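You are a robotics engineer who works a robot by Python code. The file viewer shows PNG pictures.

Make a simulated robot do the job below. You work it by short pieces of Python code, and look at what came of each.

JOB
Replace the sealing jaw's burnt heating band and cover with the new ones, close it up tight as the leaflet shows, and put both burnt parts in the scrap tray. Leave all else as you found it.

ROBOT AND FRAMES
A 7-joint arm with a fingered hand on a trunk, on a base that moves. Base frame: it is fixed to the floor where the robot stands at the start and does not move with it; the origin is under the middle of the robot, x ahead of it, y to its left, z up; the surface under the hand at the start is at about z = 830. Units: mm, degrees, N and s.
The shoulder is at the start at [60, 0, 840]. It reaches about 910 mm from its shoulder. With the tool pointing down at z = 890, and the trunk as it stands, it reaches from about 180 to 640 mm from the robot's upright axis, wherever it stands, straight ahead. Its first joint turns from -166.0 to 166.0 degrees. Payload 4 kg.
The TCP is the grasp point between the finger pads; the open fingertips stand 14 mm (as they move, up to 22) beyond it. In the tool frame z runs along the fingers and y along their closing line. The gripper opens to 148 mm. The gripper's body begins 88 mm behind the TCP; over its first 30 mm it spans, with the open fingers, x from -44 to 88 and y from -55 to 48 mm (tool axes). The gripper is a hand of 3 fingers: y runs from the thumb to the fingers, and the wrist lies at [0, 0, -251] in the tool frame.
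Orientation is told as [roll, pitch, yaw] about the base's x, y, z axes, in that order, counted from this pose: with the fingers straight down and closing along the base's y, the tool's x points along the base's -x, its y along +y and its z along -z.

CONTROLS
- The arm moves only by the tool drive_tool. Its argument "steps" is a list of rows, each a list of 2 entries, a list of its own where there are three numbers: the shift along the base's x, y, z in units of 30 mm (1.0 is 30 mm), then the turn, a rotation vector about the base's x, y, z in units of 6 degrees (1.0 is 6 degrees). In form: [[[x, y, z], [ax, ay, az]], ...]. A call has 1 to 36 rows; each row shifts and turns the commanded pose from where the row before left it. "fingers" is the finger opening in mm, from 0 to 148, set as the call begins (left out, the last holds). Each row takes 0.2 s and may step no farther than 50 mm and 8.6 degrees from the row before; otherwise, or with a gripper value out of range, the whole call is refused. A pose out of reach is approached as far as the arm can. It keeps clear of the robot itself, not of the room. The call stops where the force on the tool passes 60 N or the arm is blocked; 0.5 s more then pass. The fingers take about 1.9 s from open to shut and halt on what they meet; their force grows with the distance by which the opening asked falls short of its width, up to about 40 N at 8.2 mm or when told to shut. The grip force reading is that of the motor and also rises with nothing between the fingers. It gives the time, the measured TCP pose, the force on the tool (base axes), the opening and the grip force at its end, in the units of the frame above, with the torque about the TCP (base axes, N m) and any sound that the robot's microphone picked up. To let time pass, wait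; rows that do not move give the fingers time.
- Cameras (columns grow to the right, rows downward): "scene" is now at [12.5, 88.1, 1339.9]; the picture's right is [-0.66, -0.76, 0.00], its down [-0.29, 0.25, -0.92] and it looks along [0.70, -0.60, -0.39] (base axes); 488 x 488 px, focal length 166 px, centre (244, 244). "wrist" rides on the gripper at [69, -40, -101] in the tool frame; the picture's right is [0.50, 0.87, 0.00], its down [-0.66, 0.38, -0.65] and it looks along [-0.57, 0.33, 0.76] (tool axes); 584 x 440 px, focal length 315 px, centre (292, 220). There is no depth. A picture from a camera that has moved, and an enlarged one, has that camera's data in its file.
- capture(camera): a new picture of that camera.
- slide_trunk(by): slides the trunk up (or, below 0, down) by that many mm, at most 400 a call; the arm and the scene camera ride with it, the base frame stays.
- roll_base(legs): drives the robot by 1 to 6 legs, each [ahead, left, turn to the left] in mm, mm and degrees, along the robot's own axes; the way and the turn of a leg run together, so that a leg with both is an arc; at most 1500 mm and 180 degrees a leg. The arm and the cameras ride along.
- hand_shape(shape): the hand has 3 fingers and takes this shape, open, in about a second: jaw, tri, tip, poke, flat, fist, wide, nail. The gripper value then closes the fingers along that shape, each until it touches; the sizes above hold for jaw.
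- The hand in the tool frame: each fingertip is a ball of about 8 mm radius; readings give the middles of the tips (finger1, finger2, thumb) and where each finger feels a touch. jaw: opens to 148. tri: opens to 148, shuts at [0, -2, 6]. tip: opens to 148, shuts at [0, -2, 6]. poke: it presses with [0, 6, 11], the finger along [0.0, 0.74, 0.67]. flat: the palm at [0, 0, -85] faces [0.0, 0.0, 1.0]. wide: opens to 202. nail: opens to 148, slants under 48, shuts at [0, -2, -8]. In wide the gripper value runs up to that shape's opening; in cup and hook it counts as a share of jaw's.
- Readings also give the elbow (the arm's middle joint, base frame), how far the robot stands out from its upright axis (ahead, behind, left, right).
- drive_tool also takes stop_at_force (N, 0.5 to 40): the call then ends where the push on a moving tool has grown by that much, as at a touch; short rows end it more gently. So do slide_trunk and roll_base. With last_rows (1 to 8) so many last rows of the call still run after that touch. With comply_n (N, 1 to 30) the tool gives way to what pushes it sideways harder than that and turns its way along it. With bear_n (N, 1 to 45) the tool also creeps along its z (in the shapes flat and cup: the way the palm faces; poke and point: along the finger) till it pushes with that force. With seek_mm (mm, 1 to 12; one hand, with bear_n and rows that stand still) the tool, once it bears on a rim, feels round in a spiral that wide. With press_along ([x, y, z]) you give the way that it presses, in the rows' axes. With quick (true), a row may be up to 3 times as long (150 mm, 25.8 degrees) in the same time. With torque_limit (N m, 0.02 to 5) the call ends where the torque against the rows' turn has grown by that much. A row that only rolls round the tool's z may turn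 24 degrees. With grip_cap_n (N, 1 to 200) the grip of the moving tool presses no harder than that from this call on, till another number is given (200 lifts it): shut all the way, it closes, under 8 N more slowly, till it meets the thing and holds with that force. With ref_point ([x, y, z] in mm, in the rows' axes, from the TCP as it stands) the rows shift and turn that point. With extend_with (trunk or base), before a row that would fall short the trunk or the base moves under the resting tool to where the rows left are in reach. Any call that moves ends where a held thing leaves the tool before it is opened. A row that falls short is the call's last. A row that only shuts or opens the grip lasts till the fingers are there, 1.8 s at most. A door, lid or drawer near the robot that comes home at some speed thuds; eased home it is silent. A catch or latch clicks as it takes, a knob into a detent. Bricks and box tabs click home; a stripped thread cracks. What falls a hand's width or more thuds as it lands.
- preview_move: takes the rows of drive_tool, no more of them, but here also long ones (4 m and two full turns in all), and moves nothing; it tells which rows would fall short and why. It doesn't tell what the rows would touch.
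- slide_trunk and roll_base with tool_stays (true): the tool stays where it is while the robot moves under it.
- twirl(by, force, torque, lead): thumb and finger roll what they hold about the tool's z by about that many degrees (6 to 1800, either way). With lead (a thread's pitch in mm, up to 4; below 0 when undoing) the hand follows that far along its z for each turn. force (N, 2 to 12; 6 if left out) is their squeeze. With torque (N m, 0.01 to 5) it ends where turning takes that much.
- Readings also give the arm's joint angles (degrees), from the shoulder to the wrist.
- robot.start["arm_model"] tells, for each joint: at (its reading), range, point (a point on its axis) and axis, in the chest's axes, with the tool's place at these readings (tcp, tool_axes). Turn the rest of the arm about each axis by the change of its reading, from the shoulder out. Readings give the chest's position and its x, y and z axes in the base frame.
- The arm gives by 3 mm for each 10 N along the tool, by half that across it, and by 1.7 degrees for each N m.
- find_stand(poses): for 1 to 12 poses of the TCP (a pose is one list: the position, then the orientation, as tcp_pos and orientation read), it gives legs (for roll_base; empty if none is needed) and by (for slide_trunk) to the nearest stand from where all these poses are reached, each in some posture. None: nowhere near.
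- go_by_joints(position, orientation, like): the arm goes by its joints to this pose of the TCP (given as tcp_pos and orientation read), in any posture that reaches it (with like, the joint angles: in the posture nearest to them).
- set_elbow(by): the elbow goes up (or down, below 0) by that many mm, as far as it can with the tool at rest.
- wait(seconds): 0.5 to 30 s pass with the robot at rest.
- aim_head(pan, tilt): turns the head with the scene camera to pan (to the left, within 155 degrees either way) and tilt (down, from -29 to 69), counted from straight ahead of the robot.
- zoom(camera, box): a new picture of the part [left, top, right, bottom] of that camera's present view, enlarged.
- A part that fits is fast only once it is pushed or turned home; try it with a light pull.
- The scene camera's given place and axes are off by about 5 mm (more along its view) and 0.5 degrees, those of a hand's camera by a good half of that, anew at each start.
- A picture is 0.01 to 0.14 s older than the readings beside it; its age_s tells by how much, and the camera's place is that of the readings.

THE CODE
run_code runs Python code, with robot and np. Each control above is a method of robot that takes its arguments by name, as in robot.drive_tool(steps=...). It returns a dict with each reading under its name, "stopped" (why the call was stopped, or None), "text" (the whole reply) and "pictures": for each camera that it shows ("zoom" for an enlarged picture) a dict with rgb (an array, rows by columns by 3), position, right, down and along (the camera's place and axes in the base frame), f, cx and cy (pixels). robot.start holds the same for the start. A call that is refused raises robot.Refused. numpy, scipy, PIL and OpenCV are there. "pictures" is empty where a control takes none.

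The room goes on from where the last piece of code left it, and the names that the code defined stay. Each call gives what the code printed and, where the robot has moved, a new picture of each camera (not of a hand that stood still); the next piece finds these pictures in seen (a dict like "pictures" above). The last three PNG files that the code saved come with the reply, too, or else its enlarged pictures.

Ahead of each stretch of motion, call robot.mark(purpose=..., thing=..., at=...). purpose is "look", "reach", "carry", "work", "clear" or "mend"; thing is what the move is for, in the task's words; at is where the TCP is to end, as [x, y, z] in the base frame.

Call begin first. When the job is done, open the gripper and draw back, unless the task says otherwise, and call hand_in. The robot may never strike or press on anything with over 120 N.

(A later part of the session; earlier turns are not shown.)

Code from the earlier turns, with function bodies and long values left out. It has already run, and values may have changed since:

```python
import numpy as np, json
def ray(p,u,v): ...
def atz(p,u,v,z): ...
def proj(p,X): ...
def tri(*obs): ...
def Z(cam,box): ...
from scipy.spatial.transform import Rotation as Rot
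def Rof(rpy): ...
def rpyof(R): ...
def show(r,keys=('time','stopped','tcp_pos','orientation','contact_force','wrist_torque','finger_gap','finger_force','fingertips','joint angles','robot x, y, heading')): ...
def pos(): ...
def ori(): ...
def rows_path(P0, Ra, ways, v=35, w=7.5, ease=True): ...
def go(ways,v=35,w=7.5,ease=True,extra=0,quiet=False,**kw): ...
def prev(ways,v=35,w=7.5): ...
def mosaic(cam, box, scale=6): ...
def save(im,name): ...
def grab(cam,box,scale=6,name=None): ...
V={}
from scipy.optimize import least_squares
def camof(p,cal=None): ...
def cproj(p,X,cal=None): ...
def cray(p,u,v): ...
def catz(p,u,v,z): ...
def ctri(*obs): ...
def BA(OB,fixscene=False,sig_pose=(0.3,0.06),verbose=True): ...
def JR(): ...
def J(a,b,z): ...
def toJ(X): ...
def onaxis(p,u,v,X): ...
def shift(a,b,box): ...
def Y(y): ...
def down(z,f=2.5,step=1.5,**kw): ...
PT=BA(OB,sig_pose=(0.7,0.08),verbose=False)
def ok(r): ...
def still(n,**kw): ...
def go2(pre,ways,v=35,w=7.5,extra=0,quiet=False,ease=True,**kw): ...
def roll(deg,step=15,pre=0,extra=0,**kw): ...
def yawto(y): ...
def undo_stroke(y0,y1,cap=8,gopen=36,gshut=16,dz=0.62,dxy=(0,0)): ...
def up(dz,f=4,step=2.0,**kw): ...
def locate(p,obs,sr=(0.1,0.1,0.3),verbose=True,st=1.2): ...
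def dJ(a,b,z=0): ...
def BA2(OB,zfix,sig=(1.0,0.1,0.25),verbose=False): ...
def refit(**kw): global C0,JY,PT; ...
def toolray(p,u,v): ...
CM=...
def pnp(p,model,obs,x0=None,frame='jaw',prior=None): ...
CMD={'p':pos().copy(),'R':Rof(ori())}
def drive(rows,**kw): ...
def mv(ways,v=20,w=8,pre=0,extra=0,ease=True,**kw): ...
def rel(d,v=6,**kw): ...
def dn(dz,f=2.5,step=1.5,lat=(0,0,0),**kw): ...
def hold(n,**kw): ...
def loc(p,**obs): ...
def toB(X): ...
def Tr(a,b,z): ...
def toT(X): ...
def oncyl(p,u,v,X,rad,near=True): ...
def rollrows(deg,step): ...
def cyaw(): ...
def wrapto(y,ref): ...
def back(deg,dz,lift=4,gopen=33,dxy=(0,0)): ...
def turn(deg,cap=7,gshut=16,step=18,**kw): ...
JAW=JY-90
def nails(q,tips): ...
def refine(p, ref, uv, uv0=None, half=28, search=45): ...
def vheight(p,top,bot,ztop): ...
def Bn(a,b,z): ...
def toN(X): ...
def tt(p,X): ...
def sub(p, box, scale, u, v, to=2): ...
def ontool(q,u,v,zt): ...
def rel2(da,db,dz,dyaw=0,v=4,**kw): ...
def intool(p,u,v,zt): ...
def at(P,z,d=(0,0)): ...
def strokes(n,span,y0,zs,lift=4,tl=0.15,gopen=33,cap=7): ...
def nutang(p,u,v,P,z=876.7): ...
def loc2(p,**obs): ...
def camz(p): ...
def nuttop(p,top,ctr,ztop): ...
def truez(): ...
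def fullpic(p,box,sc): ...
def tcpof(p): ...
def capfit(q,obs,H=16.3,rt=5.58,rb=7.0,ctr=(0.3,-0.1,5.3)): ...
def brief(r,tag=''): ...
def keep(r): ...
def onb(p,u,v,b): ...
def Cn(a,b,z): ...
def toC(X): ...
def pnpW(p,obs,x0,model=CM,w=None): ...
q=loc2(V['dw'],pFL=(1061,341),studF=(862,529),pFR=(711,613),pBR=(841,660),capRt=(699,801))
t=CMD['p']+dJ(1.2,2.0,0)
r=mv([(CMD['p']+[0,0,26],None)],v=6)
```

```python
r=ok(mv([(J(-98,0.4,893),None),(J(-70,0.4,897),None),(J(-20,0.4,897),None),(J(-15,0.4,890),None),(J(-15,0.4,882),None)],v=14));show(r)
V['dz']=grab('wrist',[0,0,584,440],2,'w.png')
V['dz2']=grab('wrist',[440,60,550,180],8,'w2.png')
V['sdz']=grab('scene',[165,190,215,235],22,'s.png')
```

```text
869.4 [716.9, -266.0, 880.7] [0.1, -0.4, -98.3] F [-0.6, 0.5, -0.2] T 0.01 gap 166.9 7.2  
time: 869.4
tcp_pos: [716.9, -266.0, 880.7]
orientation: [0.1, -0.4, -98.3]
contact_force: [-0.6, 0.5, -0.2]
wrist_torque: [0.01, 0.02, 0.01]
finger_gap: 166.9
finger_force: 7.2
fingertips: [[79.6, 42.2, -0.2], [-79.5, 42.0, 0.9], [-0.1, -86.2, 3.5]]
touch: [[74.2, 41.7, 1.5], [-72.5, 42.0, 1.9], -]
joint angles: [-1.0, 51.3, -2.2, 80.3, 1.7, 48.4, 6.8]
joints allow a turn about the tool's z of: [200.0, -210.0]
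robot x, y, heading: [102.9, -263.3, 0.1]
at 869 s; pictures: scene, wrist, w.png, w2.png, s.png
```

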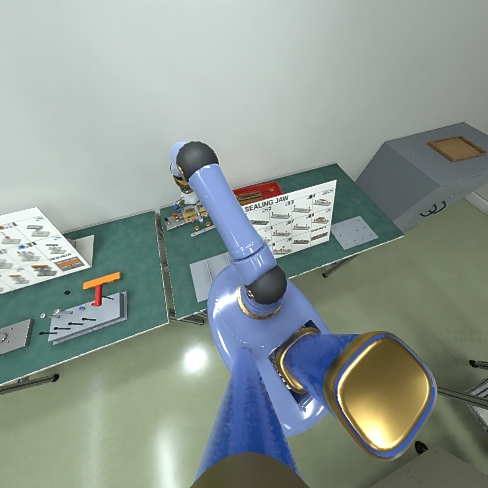

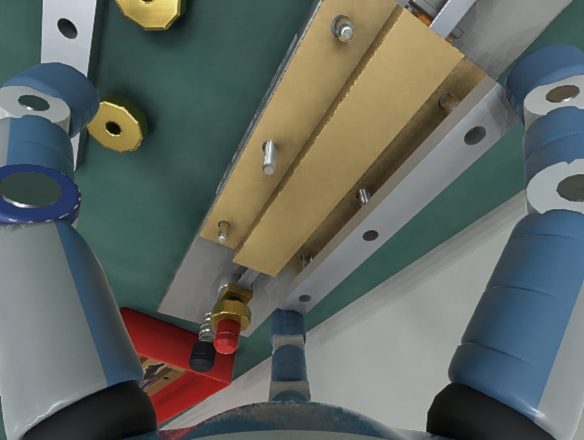

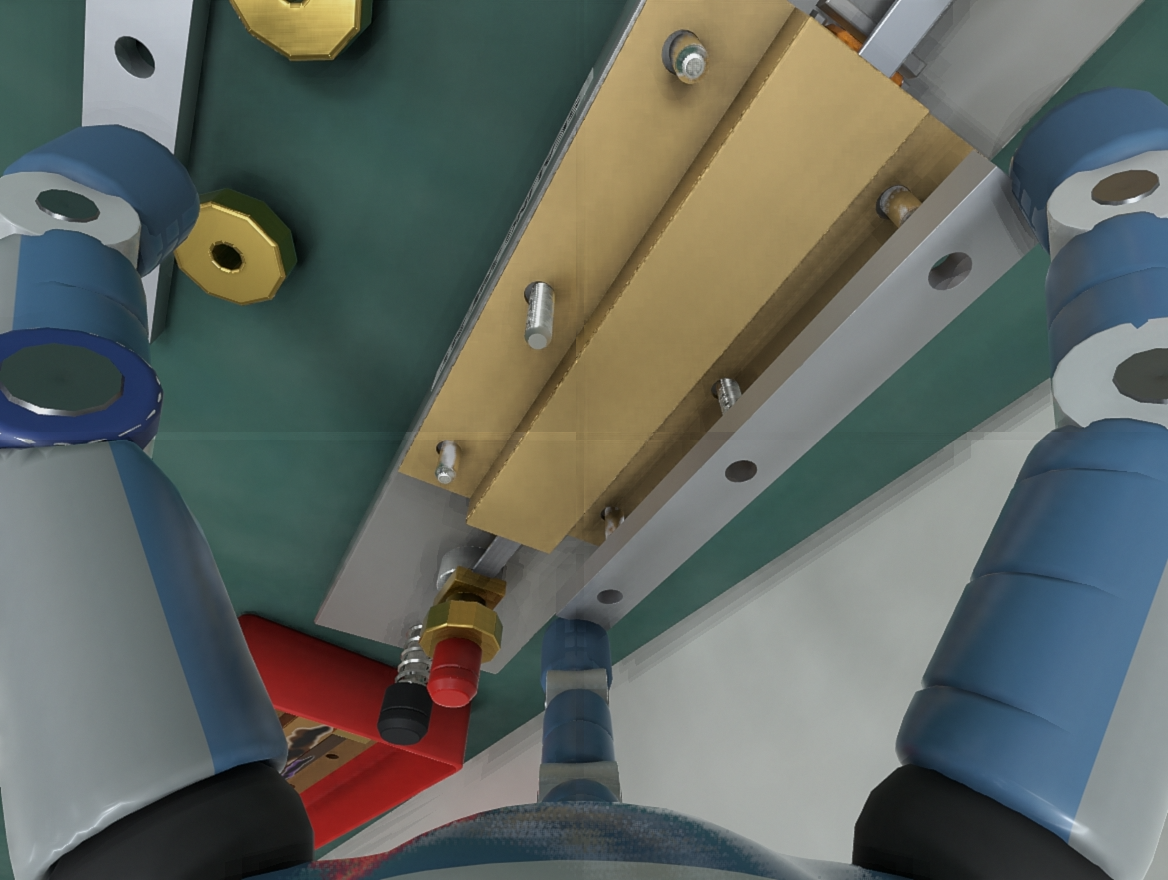

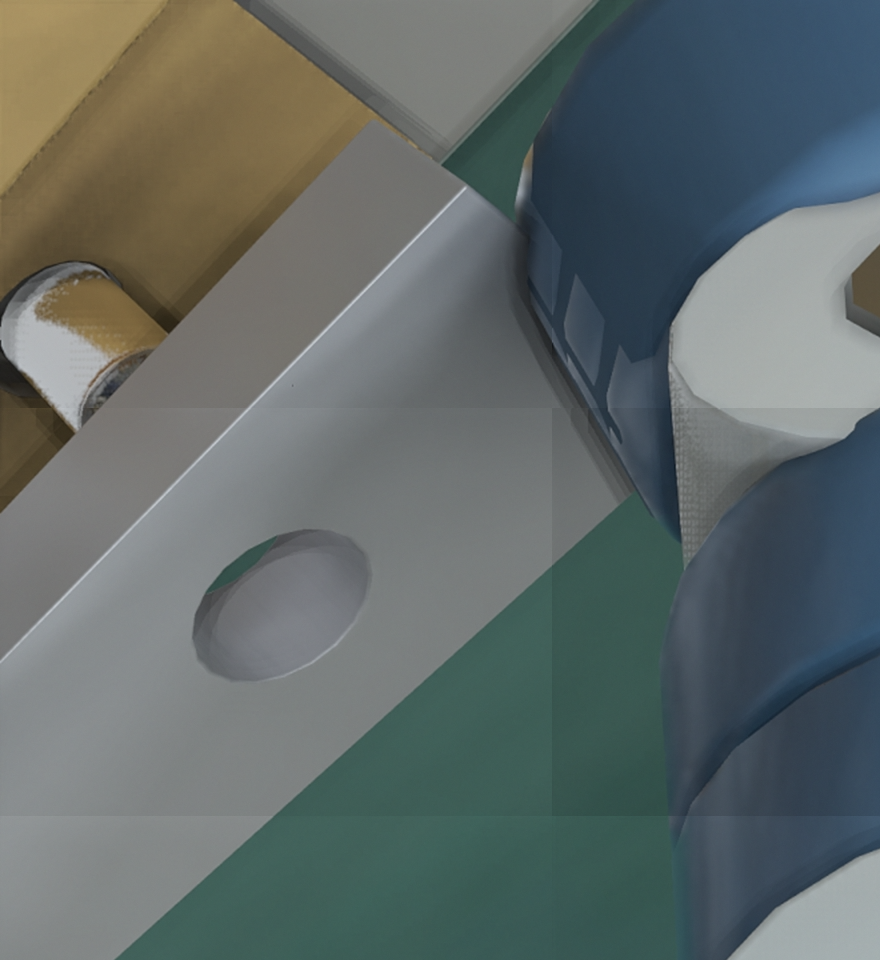

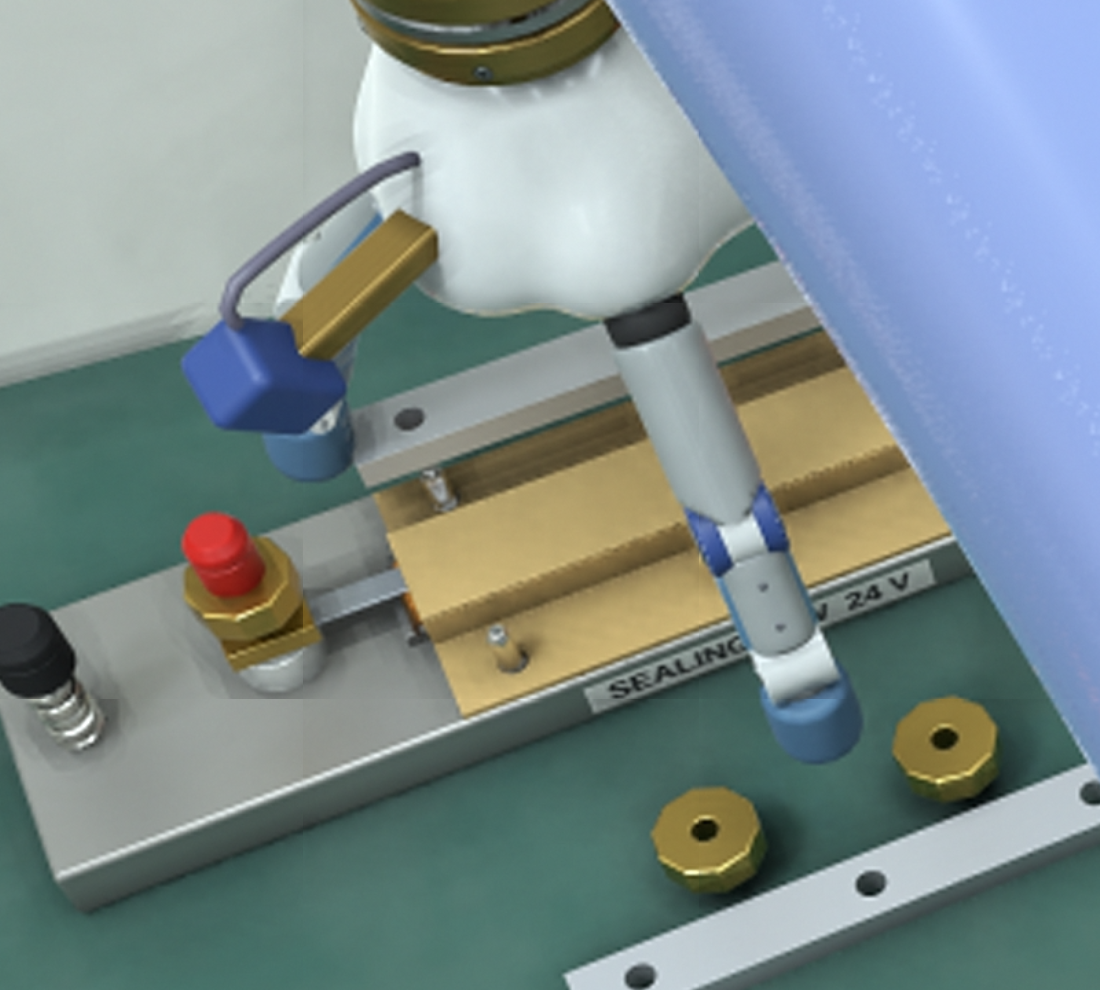

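```python
def stripfit(q,pts,lines,x0,hw=9.0,H=7.5,L=74.0):
    M={'hL':(0,58.3,0),'hC':(0,0,0),'hR':(0,-58.3,0),'tNL':(-hw,L,0),'bNL':(-hw,L,-H),'tFL':(hw,L,0),'tNR':(-hw,-L,0),'bNR':(-hw,-L,-H),'tFR':(hw,-L,0)}
    E={'tN':('tNL','tNR'),'bN':('bNL','bNR'),'tF':('tFL','tFR')}
    def W(x,k): return J(*(Rot.from_euler('xyz',x[3:],degrees=True).as_matrix()@np.array(M[k] if isinstance(k,str) else k,float)+x[:3]))
    def res(x):
        o=[cproj(q,W(x,k))-uv for k,uv in pts.items()]
        for k,uv in lines:
            A,B=[cproj(q,W(x,e)) for e in E[k]];d=(B-A)/np.linalg.norm(B-A);o.append([d[0]*(uv[1]-A[1])-d[1]*(uv[0]-A[0])])
        return np.concatenate(o)
    s=least_squares(res,np.array(x0,float));print('pose',s.x.round(2).tolist(),'res',s.fun.round(1).tolist())
    print(' bottom holes',[toJ(W(s.x,(0,b,-H))).round(1).tolist() for b in (58.3,0,-58.3)]);return s.x
p=V['dw'];qd=loc2(p,pFL=(1061,341),studF=(862,529),pFR=(711,613),pBR=(841,660),capRt=(699,801))
print('width',np.linalg.norm(catz(qd,947,124,837.5)-catz(qd,1006,172,837.5)),np.linalg.norm(catz(qd,396,476,837.5)-catz(qd,452,496,837.5)),'len',np.linalg.norm(catz(qd,1006,172,837.5)-catz(qd,617,559,837.5)),'bottom',onaxis(qd,933,113,catz(qd,947,124,837.5)))
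q=loc2(V['dz'],pFL=(693,66),studF=(537,341),pFR=(444,478),capRt=(451,692),pkF=(227,257))
b5=[440,60];S=lambda u,v:sub(0,b5,8,u,v)
x=stripfit(q,dict(hL=S(282,606),hC=(740,471),hR=(610,597),tNL=S(466,188),bNL=S(373,121)),[('tF',S(633,493)),('tF',S(116,960)),('tN',S(0,662)),('bN',S(0,512))],[28,0,880,0,0,0])
print(toJ(catz(V['sdz'],410,419,x[2])), toJ(ctri((q,)+S(282,606),(V['sdz'],410,419))[0]))
```

```text
res [[0.1, -0.3], [-0.8, 0.7], [-0.2, -1.0], [0.2, 0.0], [0.5, 0.9]] tcp(jaw) [-107.2   -1.6  867.7] rpy [  0.3  -0.4 -97.7] true-cmd [-92.2  -2.  -14.3]
width 18.010479980139127 17.78994342594015 len 148.48741972473294 bottom [ 672.7 -183.3  830.4]
res [[-0.8, 0.2], [0.4, -0.4], [0.3, -2.0], [-0.3, 3.2], [0.8, -0.5]] tcp(jaw) [-15.3  -1.7 880.6] rpy [  0.1  -0.4 -98.3] true-cmd [-0.3 -2.1 -1.4]
pose [26.23, -1.22, 879.66, 0.57, 2.81, 0.22] res [0.1, -0.2, 0.2, 0.8, -0.2, -0.5, -0.4, -0.1, 0.1, -0.2, -0.1, -0.4, -0.0, 1.0]
 bottom holes [[25.7, 57.2, 872.8], [25.9, -1.1, 872.2], [26.1, -59.4, 871.6]]
[ 27.   57.2 879.7] [ 25.1  57.2 881.6]
at 869 s; pictures: none, as the robot has not moved
```

```python
r=rel2(2.0,1.2,-2.5,-0.2,v=2)
V['ea']=grab('wrist',[0,0,584,440],2,'w.png')
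V['sea']=grab('scene',[165,190,215,235],22,'s.png')
```

```text
870.2 [718.7, -266.3, 877.1] [0.1, -0.4, -98.9] F [0.1, 0.1, -1.3] T 0.02 gap 166.9 7.1
at 870 s; pictures: scene, wrist, w.png, s.png
```

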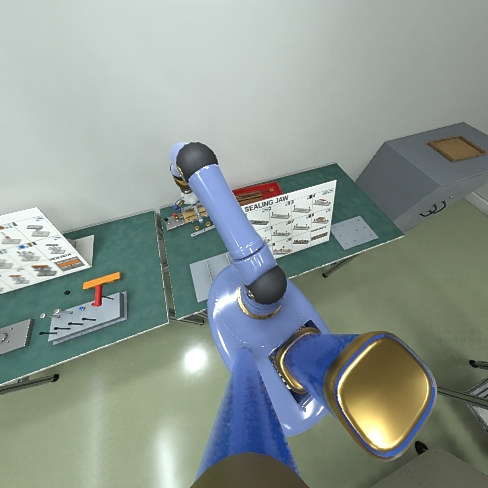

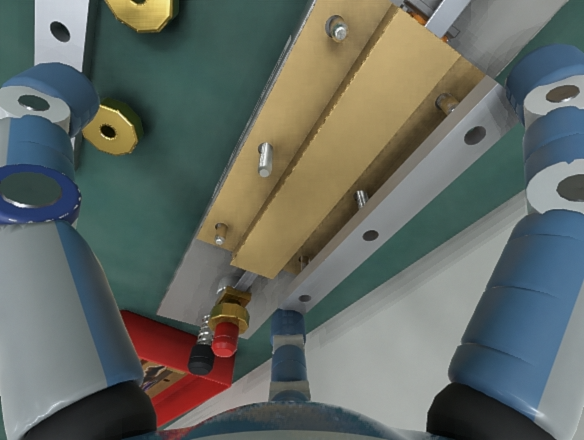

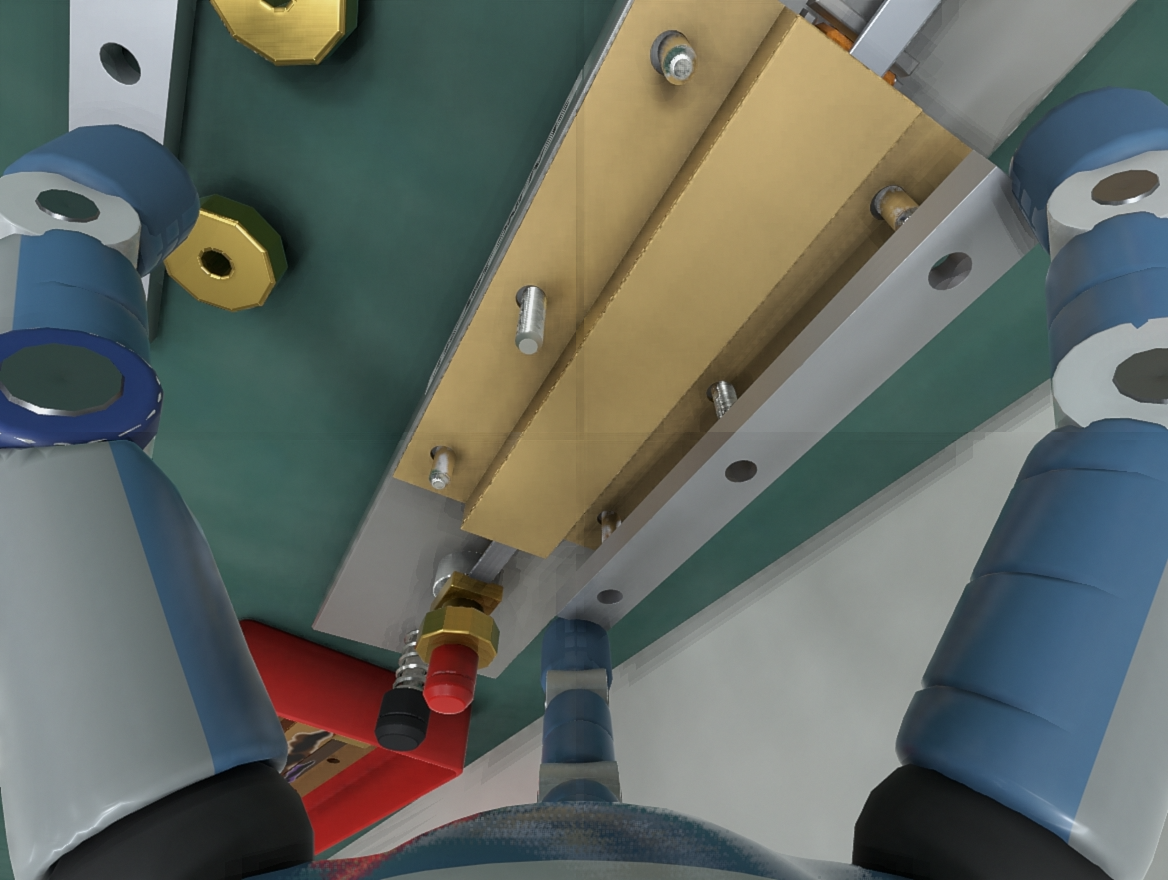

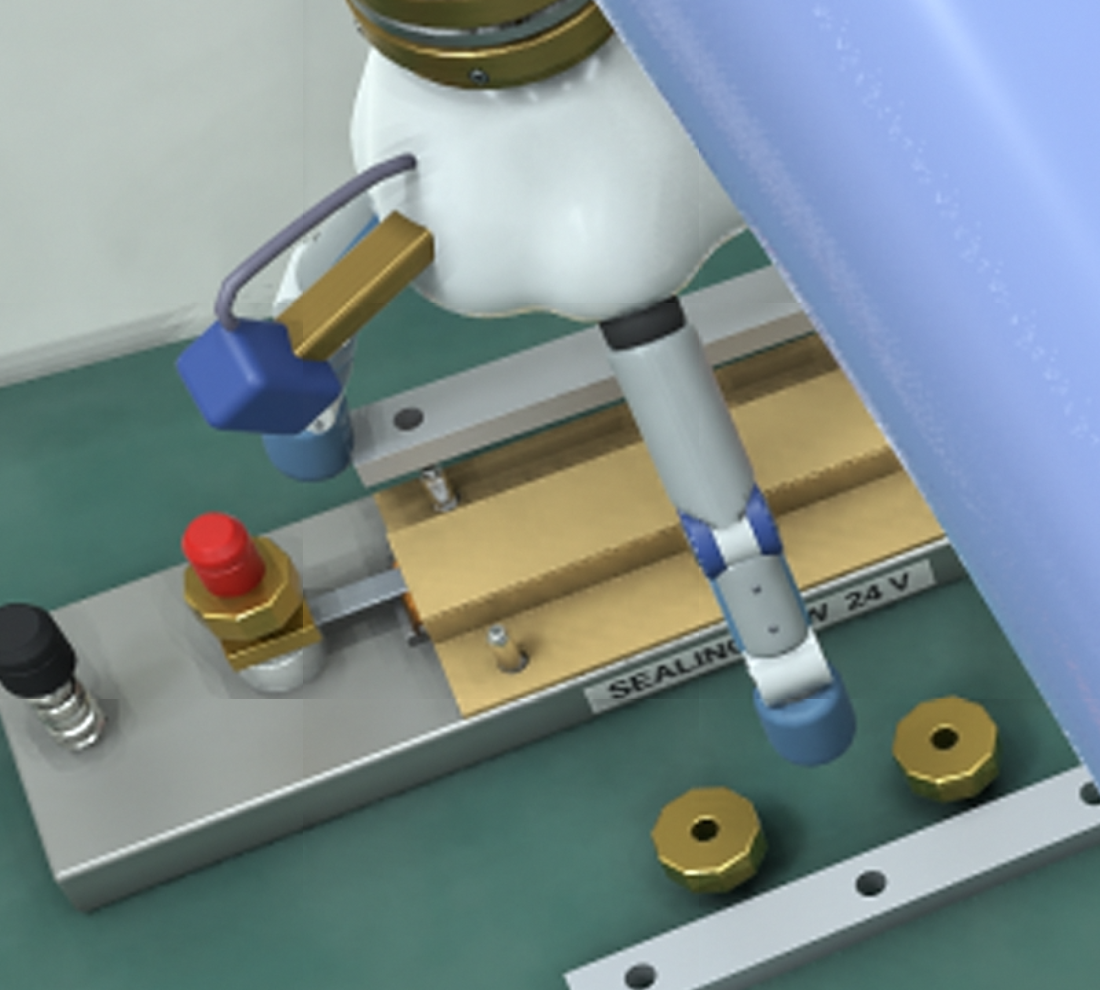

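```python
q=loc2(V['ea'],pFL=(681,67),studF=(528,346),pFR=(438,483),capRt=(447,698),pkF=(216,263))
OBS=dict(hL=S(282,606),hC=(740,471),hR=(610,597),tNL=S(466,188),bNL=S(373,121));LN=[('tF',S(633,493)),('tF',S(116,960)),('tN',S(0,662)),('bN',S(0,512))]
x=stripfit(q,OBS,LN,[28,0,880,0,0,0])
print(toJ(catz(V['sea'],408,419,x[2]+0.6)))
da,db,dy=28.25-x[0],-x[1],-x[5];print(da,db,dy)
assert abs(da)<2 and abs(db)<2 and abs(dy)<1
rows=[[list(dJ(da,db+np.radians(-dy)*42,0)/30),[0,0,dy/6]]]+[[[0,0,-2/30],[0,0,0]]]*12
r=drive(rows,stop_at_force=3.5);show(r);print(toJ(pos()))
V['eb']=grab('wrist',[0,0,584,440],2,'w.png')
V['seb']=grab('scene',[165,190,215,235],22,'s.png')
```

```text
res [[-0.9, 0.2], [0.1, -0.8], [0.0, -1.7], [-0.4, 3.5], [1.1, -0.4]] tcp(jaw) [-13.8  -1.  878.9] rpy [  0.1  -0.5 -98.8] true-cmd [-0.8 -2.6 -0.6]
pose [27.84, -0.71, 877.9, 0.6, 2.81, -0.25] res [0.1, -0.2, 0.2, 0.8, -0.2, -0.5, -0.4, -0.1, 0.1, -0.2, -0.1, -0.4, -0.0, 1.0]
 bottom holes [[27.8, 57.7, 871.0], [27.5, -0.6, 870.4], [27.2, -58.9, 869.8]]
[ 28.4  57.6 878.5]
0.41114164004341447 0.71467787450551 0.2503338898095983
time: 873.7
tcp_pos: [718.6, -264.9, 857.1]
orientation: [0.2, -0.5, -98.7]
contact_force: [-0.2, 0.9, 1.6]
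wrist_torque: [-0.06, -0.1, 0.02]
finger_gap: 166.9
finger_force: 6.8
fingertips: [[79.6, 42.2, -0.2], [-79.5, 42.0, 0.9], [-0.1, -85.9, 2.3]]
touch: [[75.3, 42.5, 1.2], [-72.5, 42.1, 2.2], -]
joint angles: [-1.3, 54.1, -2.3, 79.5, 1.8, 46.2, 7.4]
joints allow a turn about the tool's z of: [200.0, -210.0]
robot x, y, heading: [102.9, -263.3, 0.1]
stopped in row 13: the force on the tool changed by as much as was asked; the commanded pose now lies on the row's line, as far along as the tool got
[-12.8   0.7 857.1]
at 874 s; pictures: scene, wrist, w.png, s.png
```

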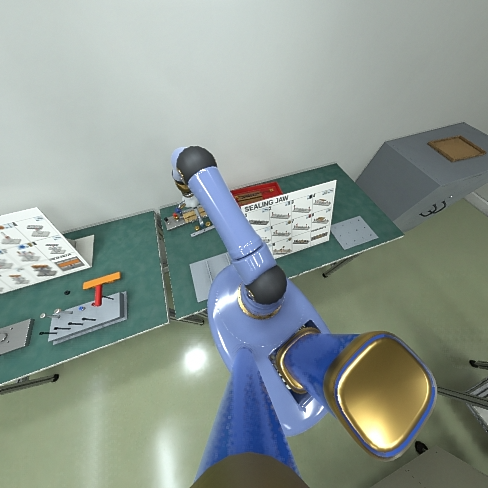

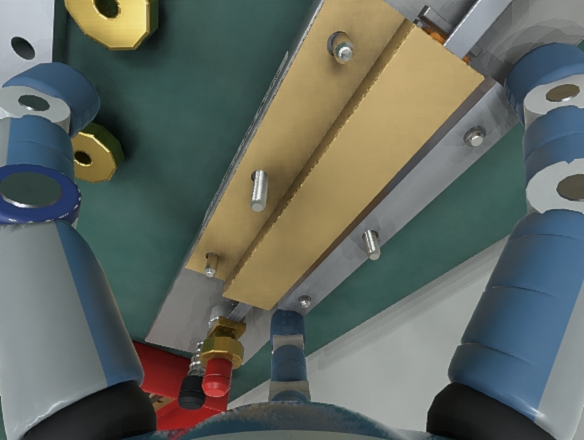

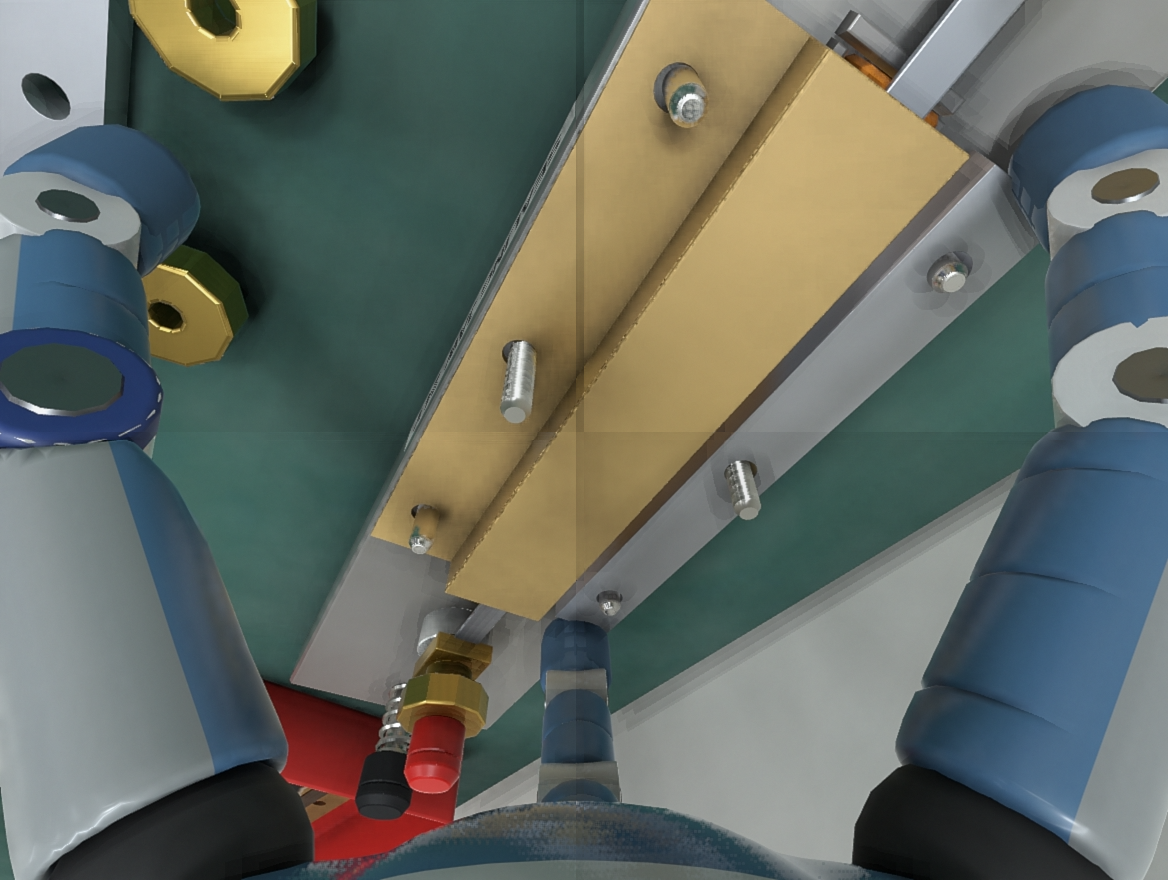

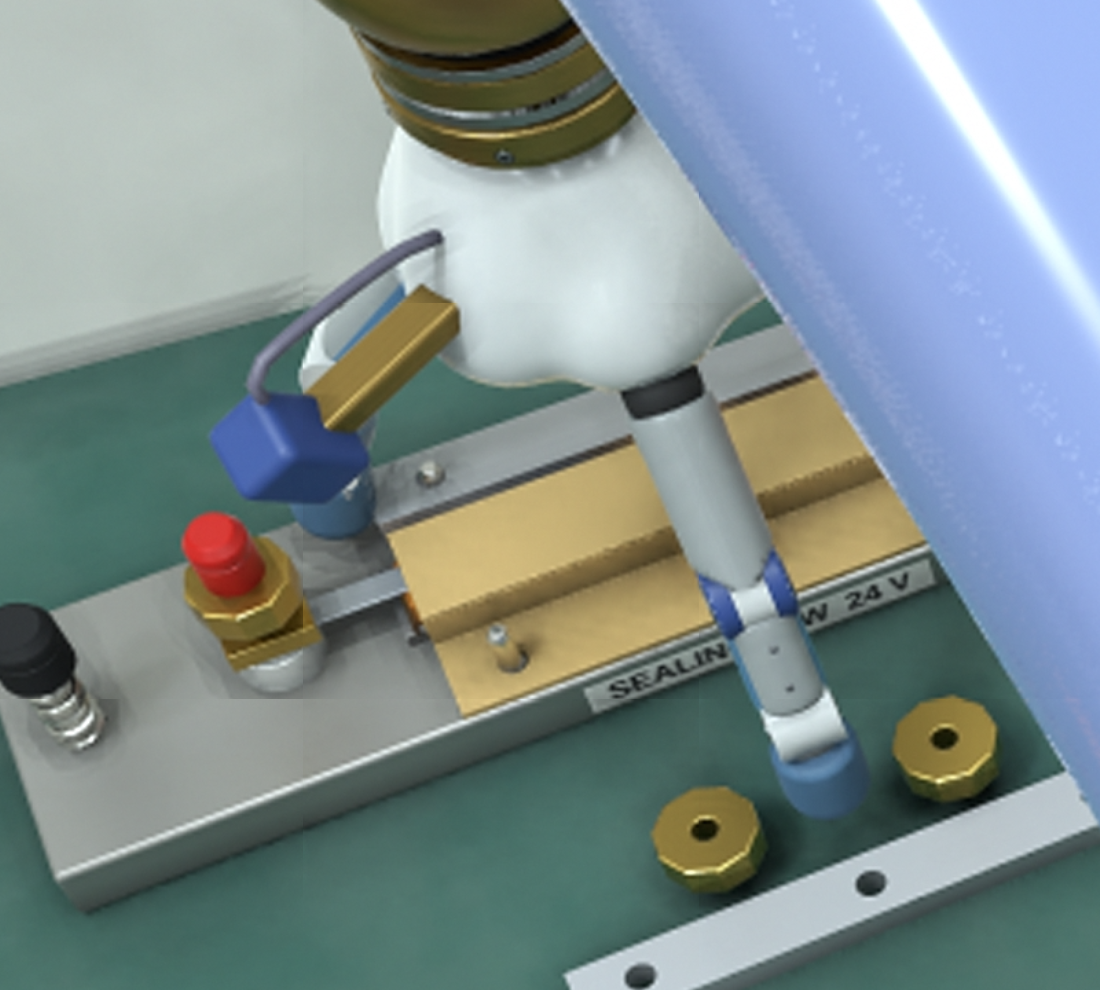

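```python
robot.mark(purpose='clear',thing='rear clamp strip',at=list(map(float,J(-14,0,897))))
r=ok(mv([(at(CMD['p'],890),None)],v=10,pre=2,fingers=185))
robot.mark(purpose='reach',thing='front clamp strip',at=list(map(float,J(-166.8,0.4,839))))
r=ok(mv([(J(-22,0.5,899),None),(J(-100,0.5,899),Y(JAW+0.3)),(J(-163,1,885),Y(JAW+0.55)),(J(-166.5,1,866),Y(JAW+0.55))],v=20));show(r)
V['ec']=grab('wrist',[0,0,584,440],2,'w.png')
```

```text
876.3 [719.4, -265.7, 889.2] [0.1, -0.4, -98.7] F [0.7, -0.3, 0.3] T -0.04 gap 185.6 0.2  
 878.7 [566.5, -243.6, 865.8] [0.1, -0.2, -97.9] F [0.2, 0.7, 0.9] T -0.04 gap 185.6 0.1  
time: 878.7
tcp_pos: [566.5, -243.6, 865.8]
orientation: [0.1, -0.2, -97.9]
contact_force: [0.2, 0.7, 0.9]
wrist_torque: [0.0, 0.01, -0.04]
finger_gap: 185.6
finger_force: 0.1
fingertips: [[86.9, 50.4, -6.1], [-87.3, 50.7, -5.7], [0.5, -101.3, -6.9]]
joint angles: [-4.2, 35.5, -1.8, 117.9, 1.9, 26.5, 8.8]
joints allow a turn about the tool's z of: [220.0, -240.0]
robot x, y, heading: [102.9, -263.3, 0.1]
at 879 s; pictures: scene, wrist, w.png
```

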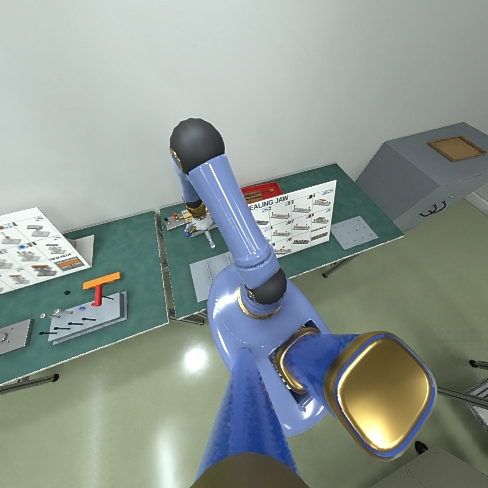

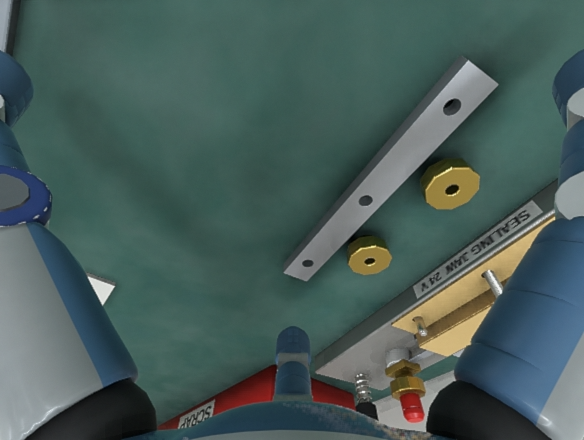

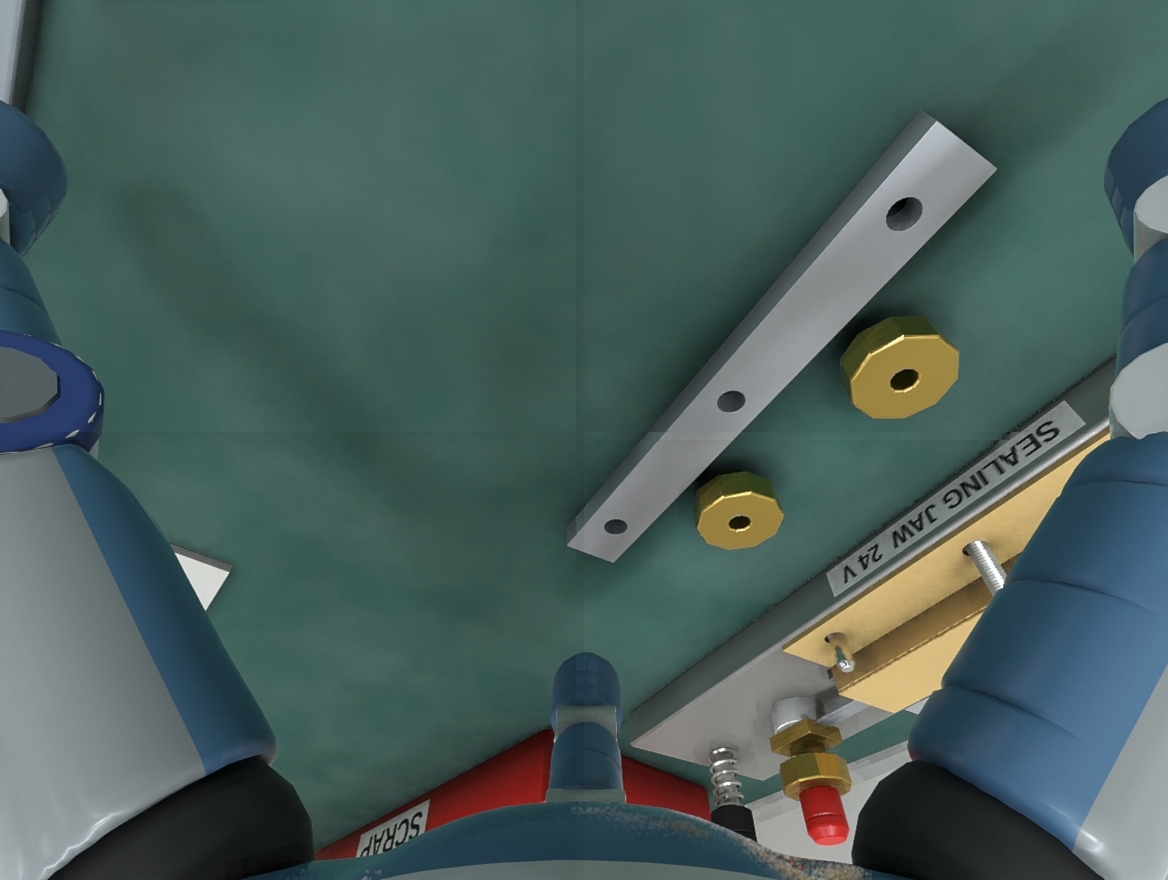

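```python
p=V['ec']
x=stripfit(p,dict(hL=(904,213),hC=(731,401),hR=(616,526),tNL=(937,121),tFL=(997,168),tNR=(567,545),tFR=(613,562),bNL=(924,111)),[],[-122,0,837.5,0,0,0])
T=toJ(tcpof(p));print(T,x[:3]-T,p['ori'])
X=[toJ(catz(p,u,v,837.5)) for u,v in [(904,213),(731,401),(616,526)]];print(X)
q=loc2(p,pkB=(904,380),pkF=(739,523),pFR=(847,666),capRt=(828,832))
X=[toJ(catz(q,u,v,837.5)) for u,v in [(904,213),(731,401),(616,526)]];print(X,X[1]-toJ(q['TCP']))
```

```text
pose [-121.14, 1.09, 836.21, 0.01, 0.21, 0.15] res [1.5, 0.1, 0.6, -0.2, -0.6, 0.3, 0.3, -0.2, 0.4, 0.9, -0.3, -0.3, 0.4, -0.2, -2.3, -0.6]
 bottom holes [[-121.3, 59.4, 828.7], [-121.2, 1.1, 828.7], [-121.0, -57.2, 828.7]]
[-165.6   -0.9  865.1] [ 44.5   2.  -28.9] [  0.1  -0.2 -97.9]
[array([-122.4,   59.3,  837.5]), array([-122.1,    1.6,  837.5]), array([-121.7,  -55.7,  837.5])]
res [[-1.8, -0.8], [2.3, -1.2], [-1.5, -0.9], [0.9, 4.1]] tcp(jaw) [-166.7   -0.6  867.3] rpy [  0.2  -0.3 -97.7] true-cmd [-0.2 -1.6  1.3]
[array([-122.3,   59.6,  837.5]), array([-121.7,    0.9,  837.5]), array([-121.1,  -57.6,  837.5])] [ 45.    1.5 -29.8]
at 879 s; pictures: none, as the robot has not moved
```

```python
t=CMD['p']+dJ(0,1.4,0)
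r=ok(mv([(at(t,858),None),(at(t,839.0),None)],v=8,stop_at_force=6))
r=hold(5,fingers=162,grip_cap_n=7)
assert r['finger_gap']>164
robot.mark(purpose='carry',thing='front clamp strip',at=list(map(float,J(-28-42,0,856))))
r=mv([(CMD['p']+[0,0,26],None)],v=6);show(r)
V['ed']=grab('wrist',[0,0,584,440],2,'w.png')
```

```text
880.4 [566.3, -243.6, 838.2] [0.1, -0.2, -97.9] F [0.3, 1.1, -0.3] T 0.03 gap 185.6 0.0  
time: 886.4
tcp_pos: [567.1, -243.3, 839.5]
orientation: [0.0, -0.1, -97.9]
contact_force: [-0.5, 0.5, 2.6]
mean force: [0.02, 0.08, 2.72]
wrist_torque: [0.07, 0.07, 0.01]
finger_gap: 167.0
finger_force: 6.4
fingertips: [[80.5, 43.5, 0.1], [-78.7, 43.1, 0.8], [-0.1, -86.1, 2.0]]
touch: [[74.1, 44.1, 1.4], [-72.2, 43.5, 0.5], [0.0, -88.3, 8.5]]
joint angles: [-3.8, 39.5, -1.5, 117.5, 2.1, 23.1, 8.6]
joints allow a turn about the tool's z of: [220.0, -240.0]
robot x, y, heading: [102.9, -263.3, 0.1]
 888.2 [567.2, -242.9, 865.8] [0.1, -0.2, -97.9] F [0.2, 0.6, -0.1] T 0.0 gap 161.8 0.1  
time: 888.2
tcp_pos: [567.2, -242.9, 865.8]
orientation: [0.1, -0.2, -97.9]
contact_force: [0.2, 0.6, -0.1]
wrist_torque: [0.01, 0.02, 0.0]
finger_gap: 161.8
finger_force: 0.1
fingertips: [[77.3, 43.6, 2.0], [-77.0, 43.9, 1.5], [0.9, -88.6, 2.0]]
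joint angles: [-4.3, 35.7, -1.8, 117.9, 1.9, 26.2, 8.9]
joints allow a turn about the tool's z of: [220.0, -240.0]
robot x, y, heading: [102.9, -263.3, 0.1]
at 888 s; pictures: scene, wrist, w.png
```

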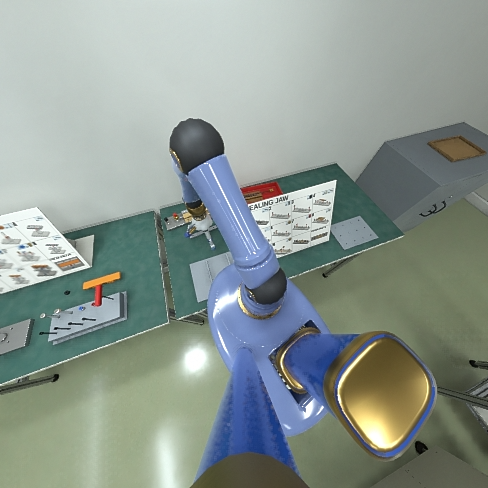

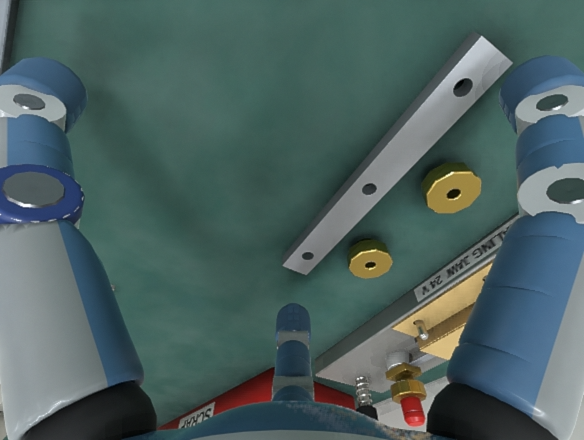

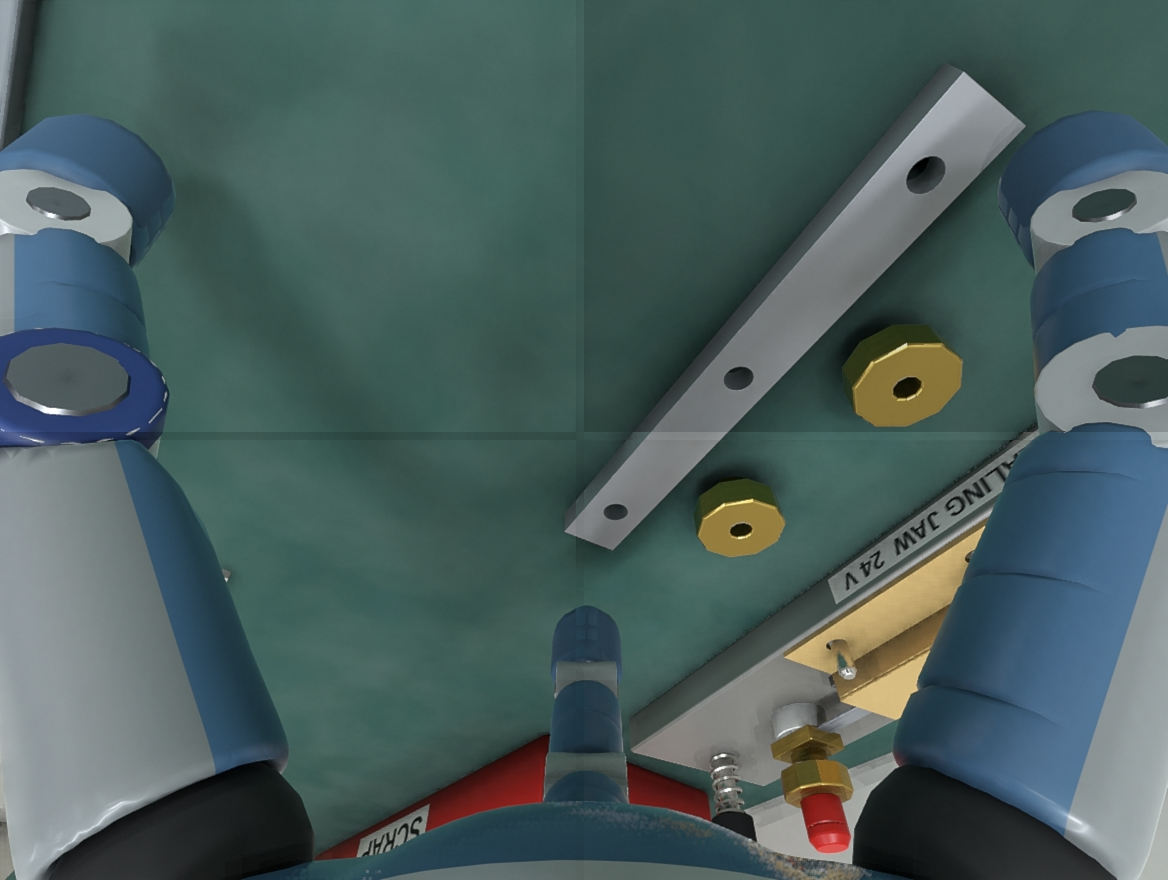

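```python
p=V['ed']
q=loc2(p,pkB=(907,388),pkF=(741,530),pFR=(849,672),capRt=(829,839))
x=stripfit(q,dict(hL=(926,174),hC=(738,378),hR=(615,512),tNL=(963,71),tFL=(1025,125),tNR=(565,531),tFR=(612,550),bNL=(947,63)),[],[-122,0,837.5,0,0,0])
X=[toJ(catz(q,u,v,837.5)) for u,v in [(926,174),(738,378),(615,512)]];print(X,X[1]-toJ(q['TCP']))
```

```text
res [[-1.5, -0.5], [2.1, -1.3], [-1.9, -0.7], [1.0, 3.0]] tcp(jaw) [-167.9    0.3  865.3] rpy [  0.2  -0.3 -97.8] true-cmd [-1.4 -2.1  0.3]
pose [-127.85, 9.99, 838.94, -0.25, -0.41, -0.07] res [0.5, -0.3, 0.4, -0.1, 0.0, -0.0, 0.2, 0.1, 0.6, 0.7, -0.8, 0.0, 0.5, -0.2, -1.4, -0.4]
 bottom holes [[-127.7, 68.3, 831.2], [-127.8, 10.0, 831.4], [-127.9, -48.3, 831.7]]
[array([-127.1,   68.2,  837.5]), array([-127. ,    9.2,  837.5]), array([-126.9,  -49.9,  837.5])] [ 40.9   9.  -27.8]
at 888 s; pictures: none, as the robot has not moved
```

```python
robot.mark(purpose='mend',thing='front clamp strip',at=list(map(float,J(-172.1,9.5,838.5))))
bax=dJ(0,1,0)
Rt=Rot.from_rotvec(np.radians(1.5)*bax).as_matrix()@Rof(Y(JAW+0.1))
t=CMD['p']+dJ(-4.2,9.2,0)
r=ok(mv([(at(t,856),list(rpyof(Rt))),(at(t,838.0),None)],v=6,fingers=181,stop_at_force=6));show(r)
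V['ee']=grab('wrist',[0,0,584,440],2,'w1.png')
r=hold(5,fingers=162,grip_cap_n=5,bear_n=2.5)
V['ef']=grab('wrist',[0,0,584,440],2,'w2.png')
```

```text
890.1 [565.0, -233.7, 837.7] [-0.9, -0.3, -97.8] F [1.0, -1.0, 0.2] T -0.01 gap 180.3 0.1  
time: 890.1
tcp_pos: [565.0, -233.7, 837.7]
orientation: [-0.9, -0.3, -97.8]
contact_force: [1.0, -1.0, 0.2]
wrist_torque: [0.02, 0.0, -0.01]
finger_gap: 180.3
finger_force: 0.1
fingertips: [[86.1, 48.6, -5.4], [-84.8, 49.7, -4.8], [0.1, -98.8, -4.8]]
joint angles: [-5.2, 39.9, -1.5, 116.8, 2.3, 24.3, 9.8]
joints allow a turn about the tool's z of: [210.0, -240.0]
robot x, y, heading: [102.9, -263.3, 0.1]
time: 892.1
tcp_pos: [565.1, -233.2, 838.7]
orientation: [-1.0, -0.3, -97.8]
contact_force: [0.5, 0.7, 2.1]
mean force: [0.9, -0.2, 2.2]
wrist_torque: [0.04, -0.08, -0.03]
finger_gap: 167.9
finger_force: 5.6
fingertips: [[79.9, 44.0, 0.2], [-79.8, 44.1, 0.5], [0.0, -85.0, 1.5]]
touch: [[73.9, 44.3, -0.5], [-73.9, 43.8, 0.0], -]
joint angles: [-5.3, 39.8, -1.5, 116.6, 2.3, 24.6, 9.8]
joints allow a turn about the tool's z of: [210.0, -240.0]
robot x, y, heading: [102.9, -263.3, 0.1]
stopped in row 3: the held thing left the tool; the commanded pose is now the measured one
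at 892 s; pictures: scene, wrist, w1.png, w2.png
```

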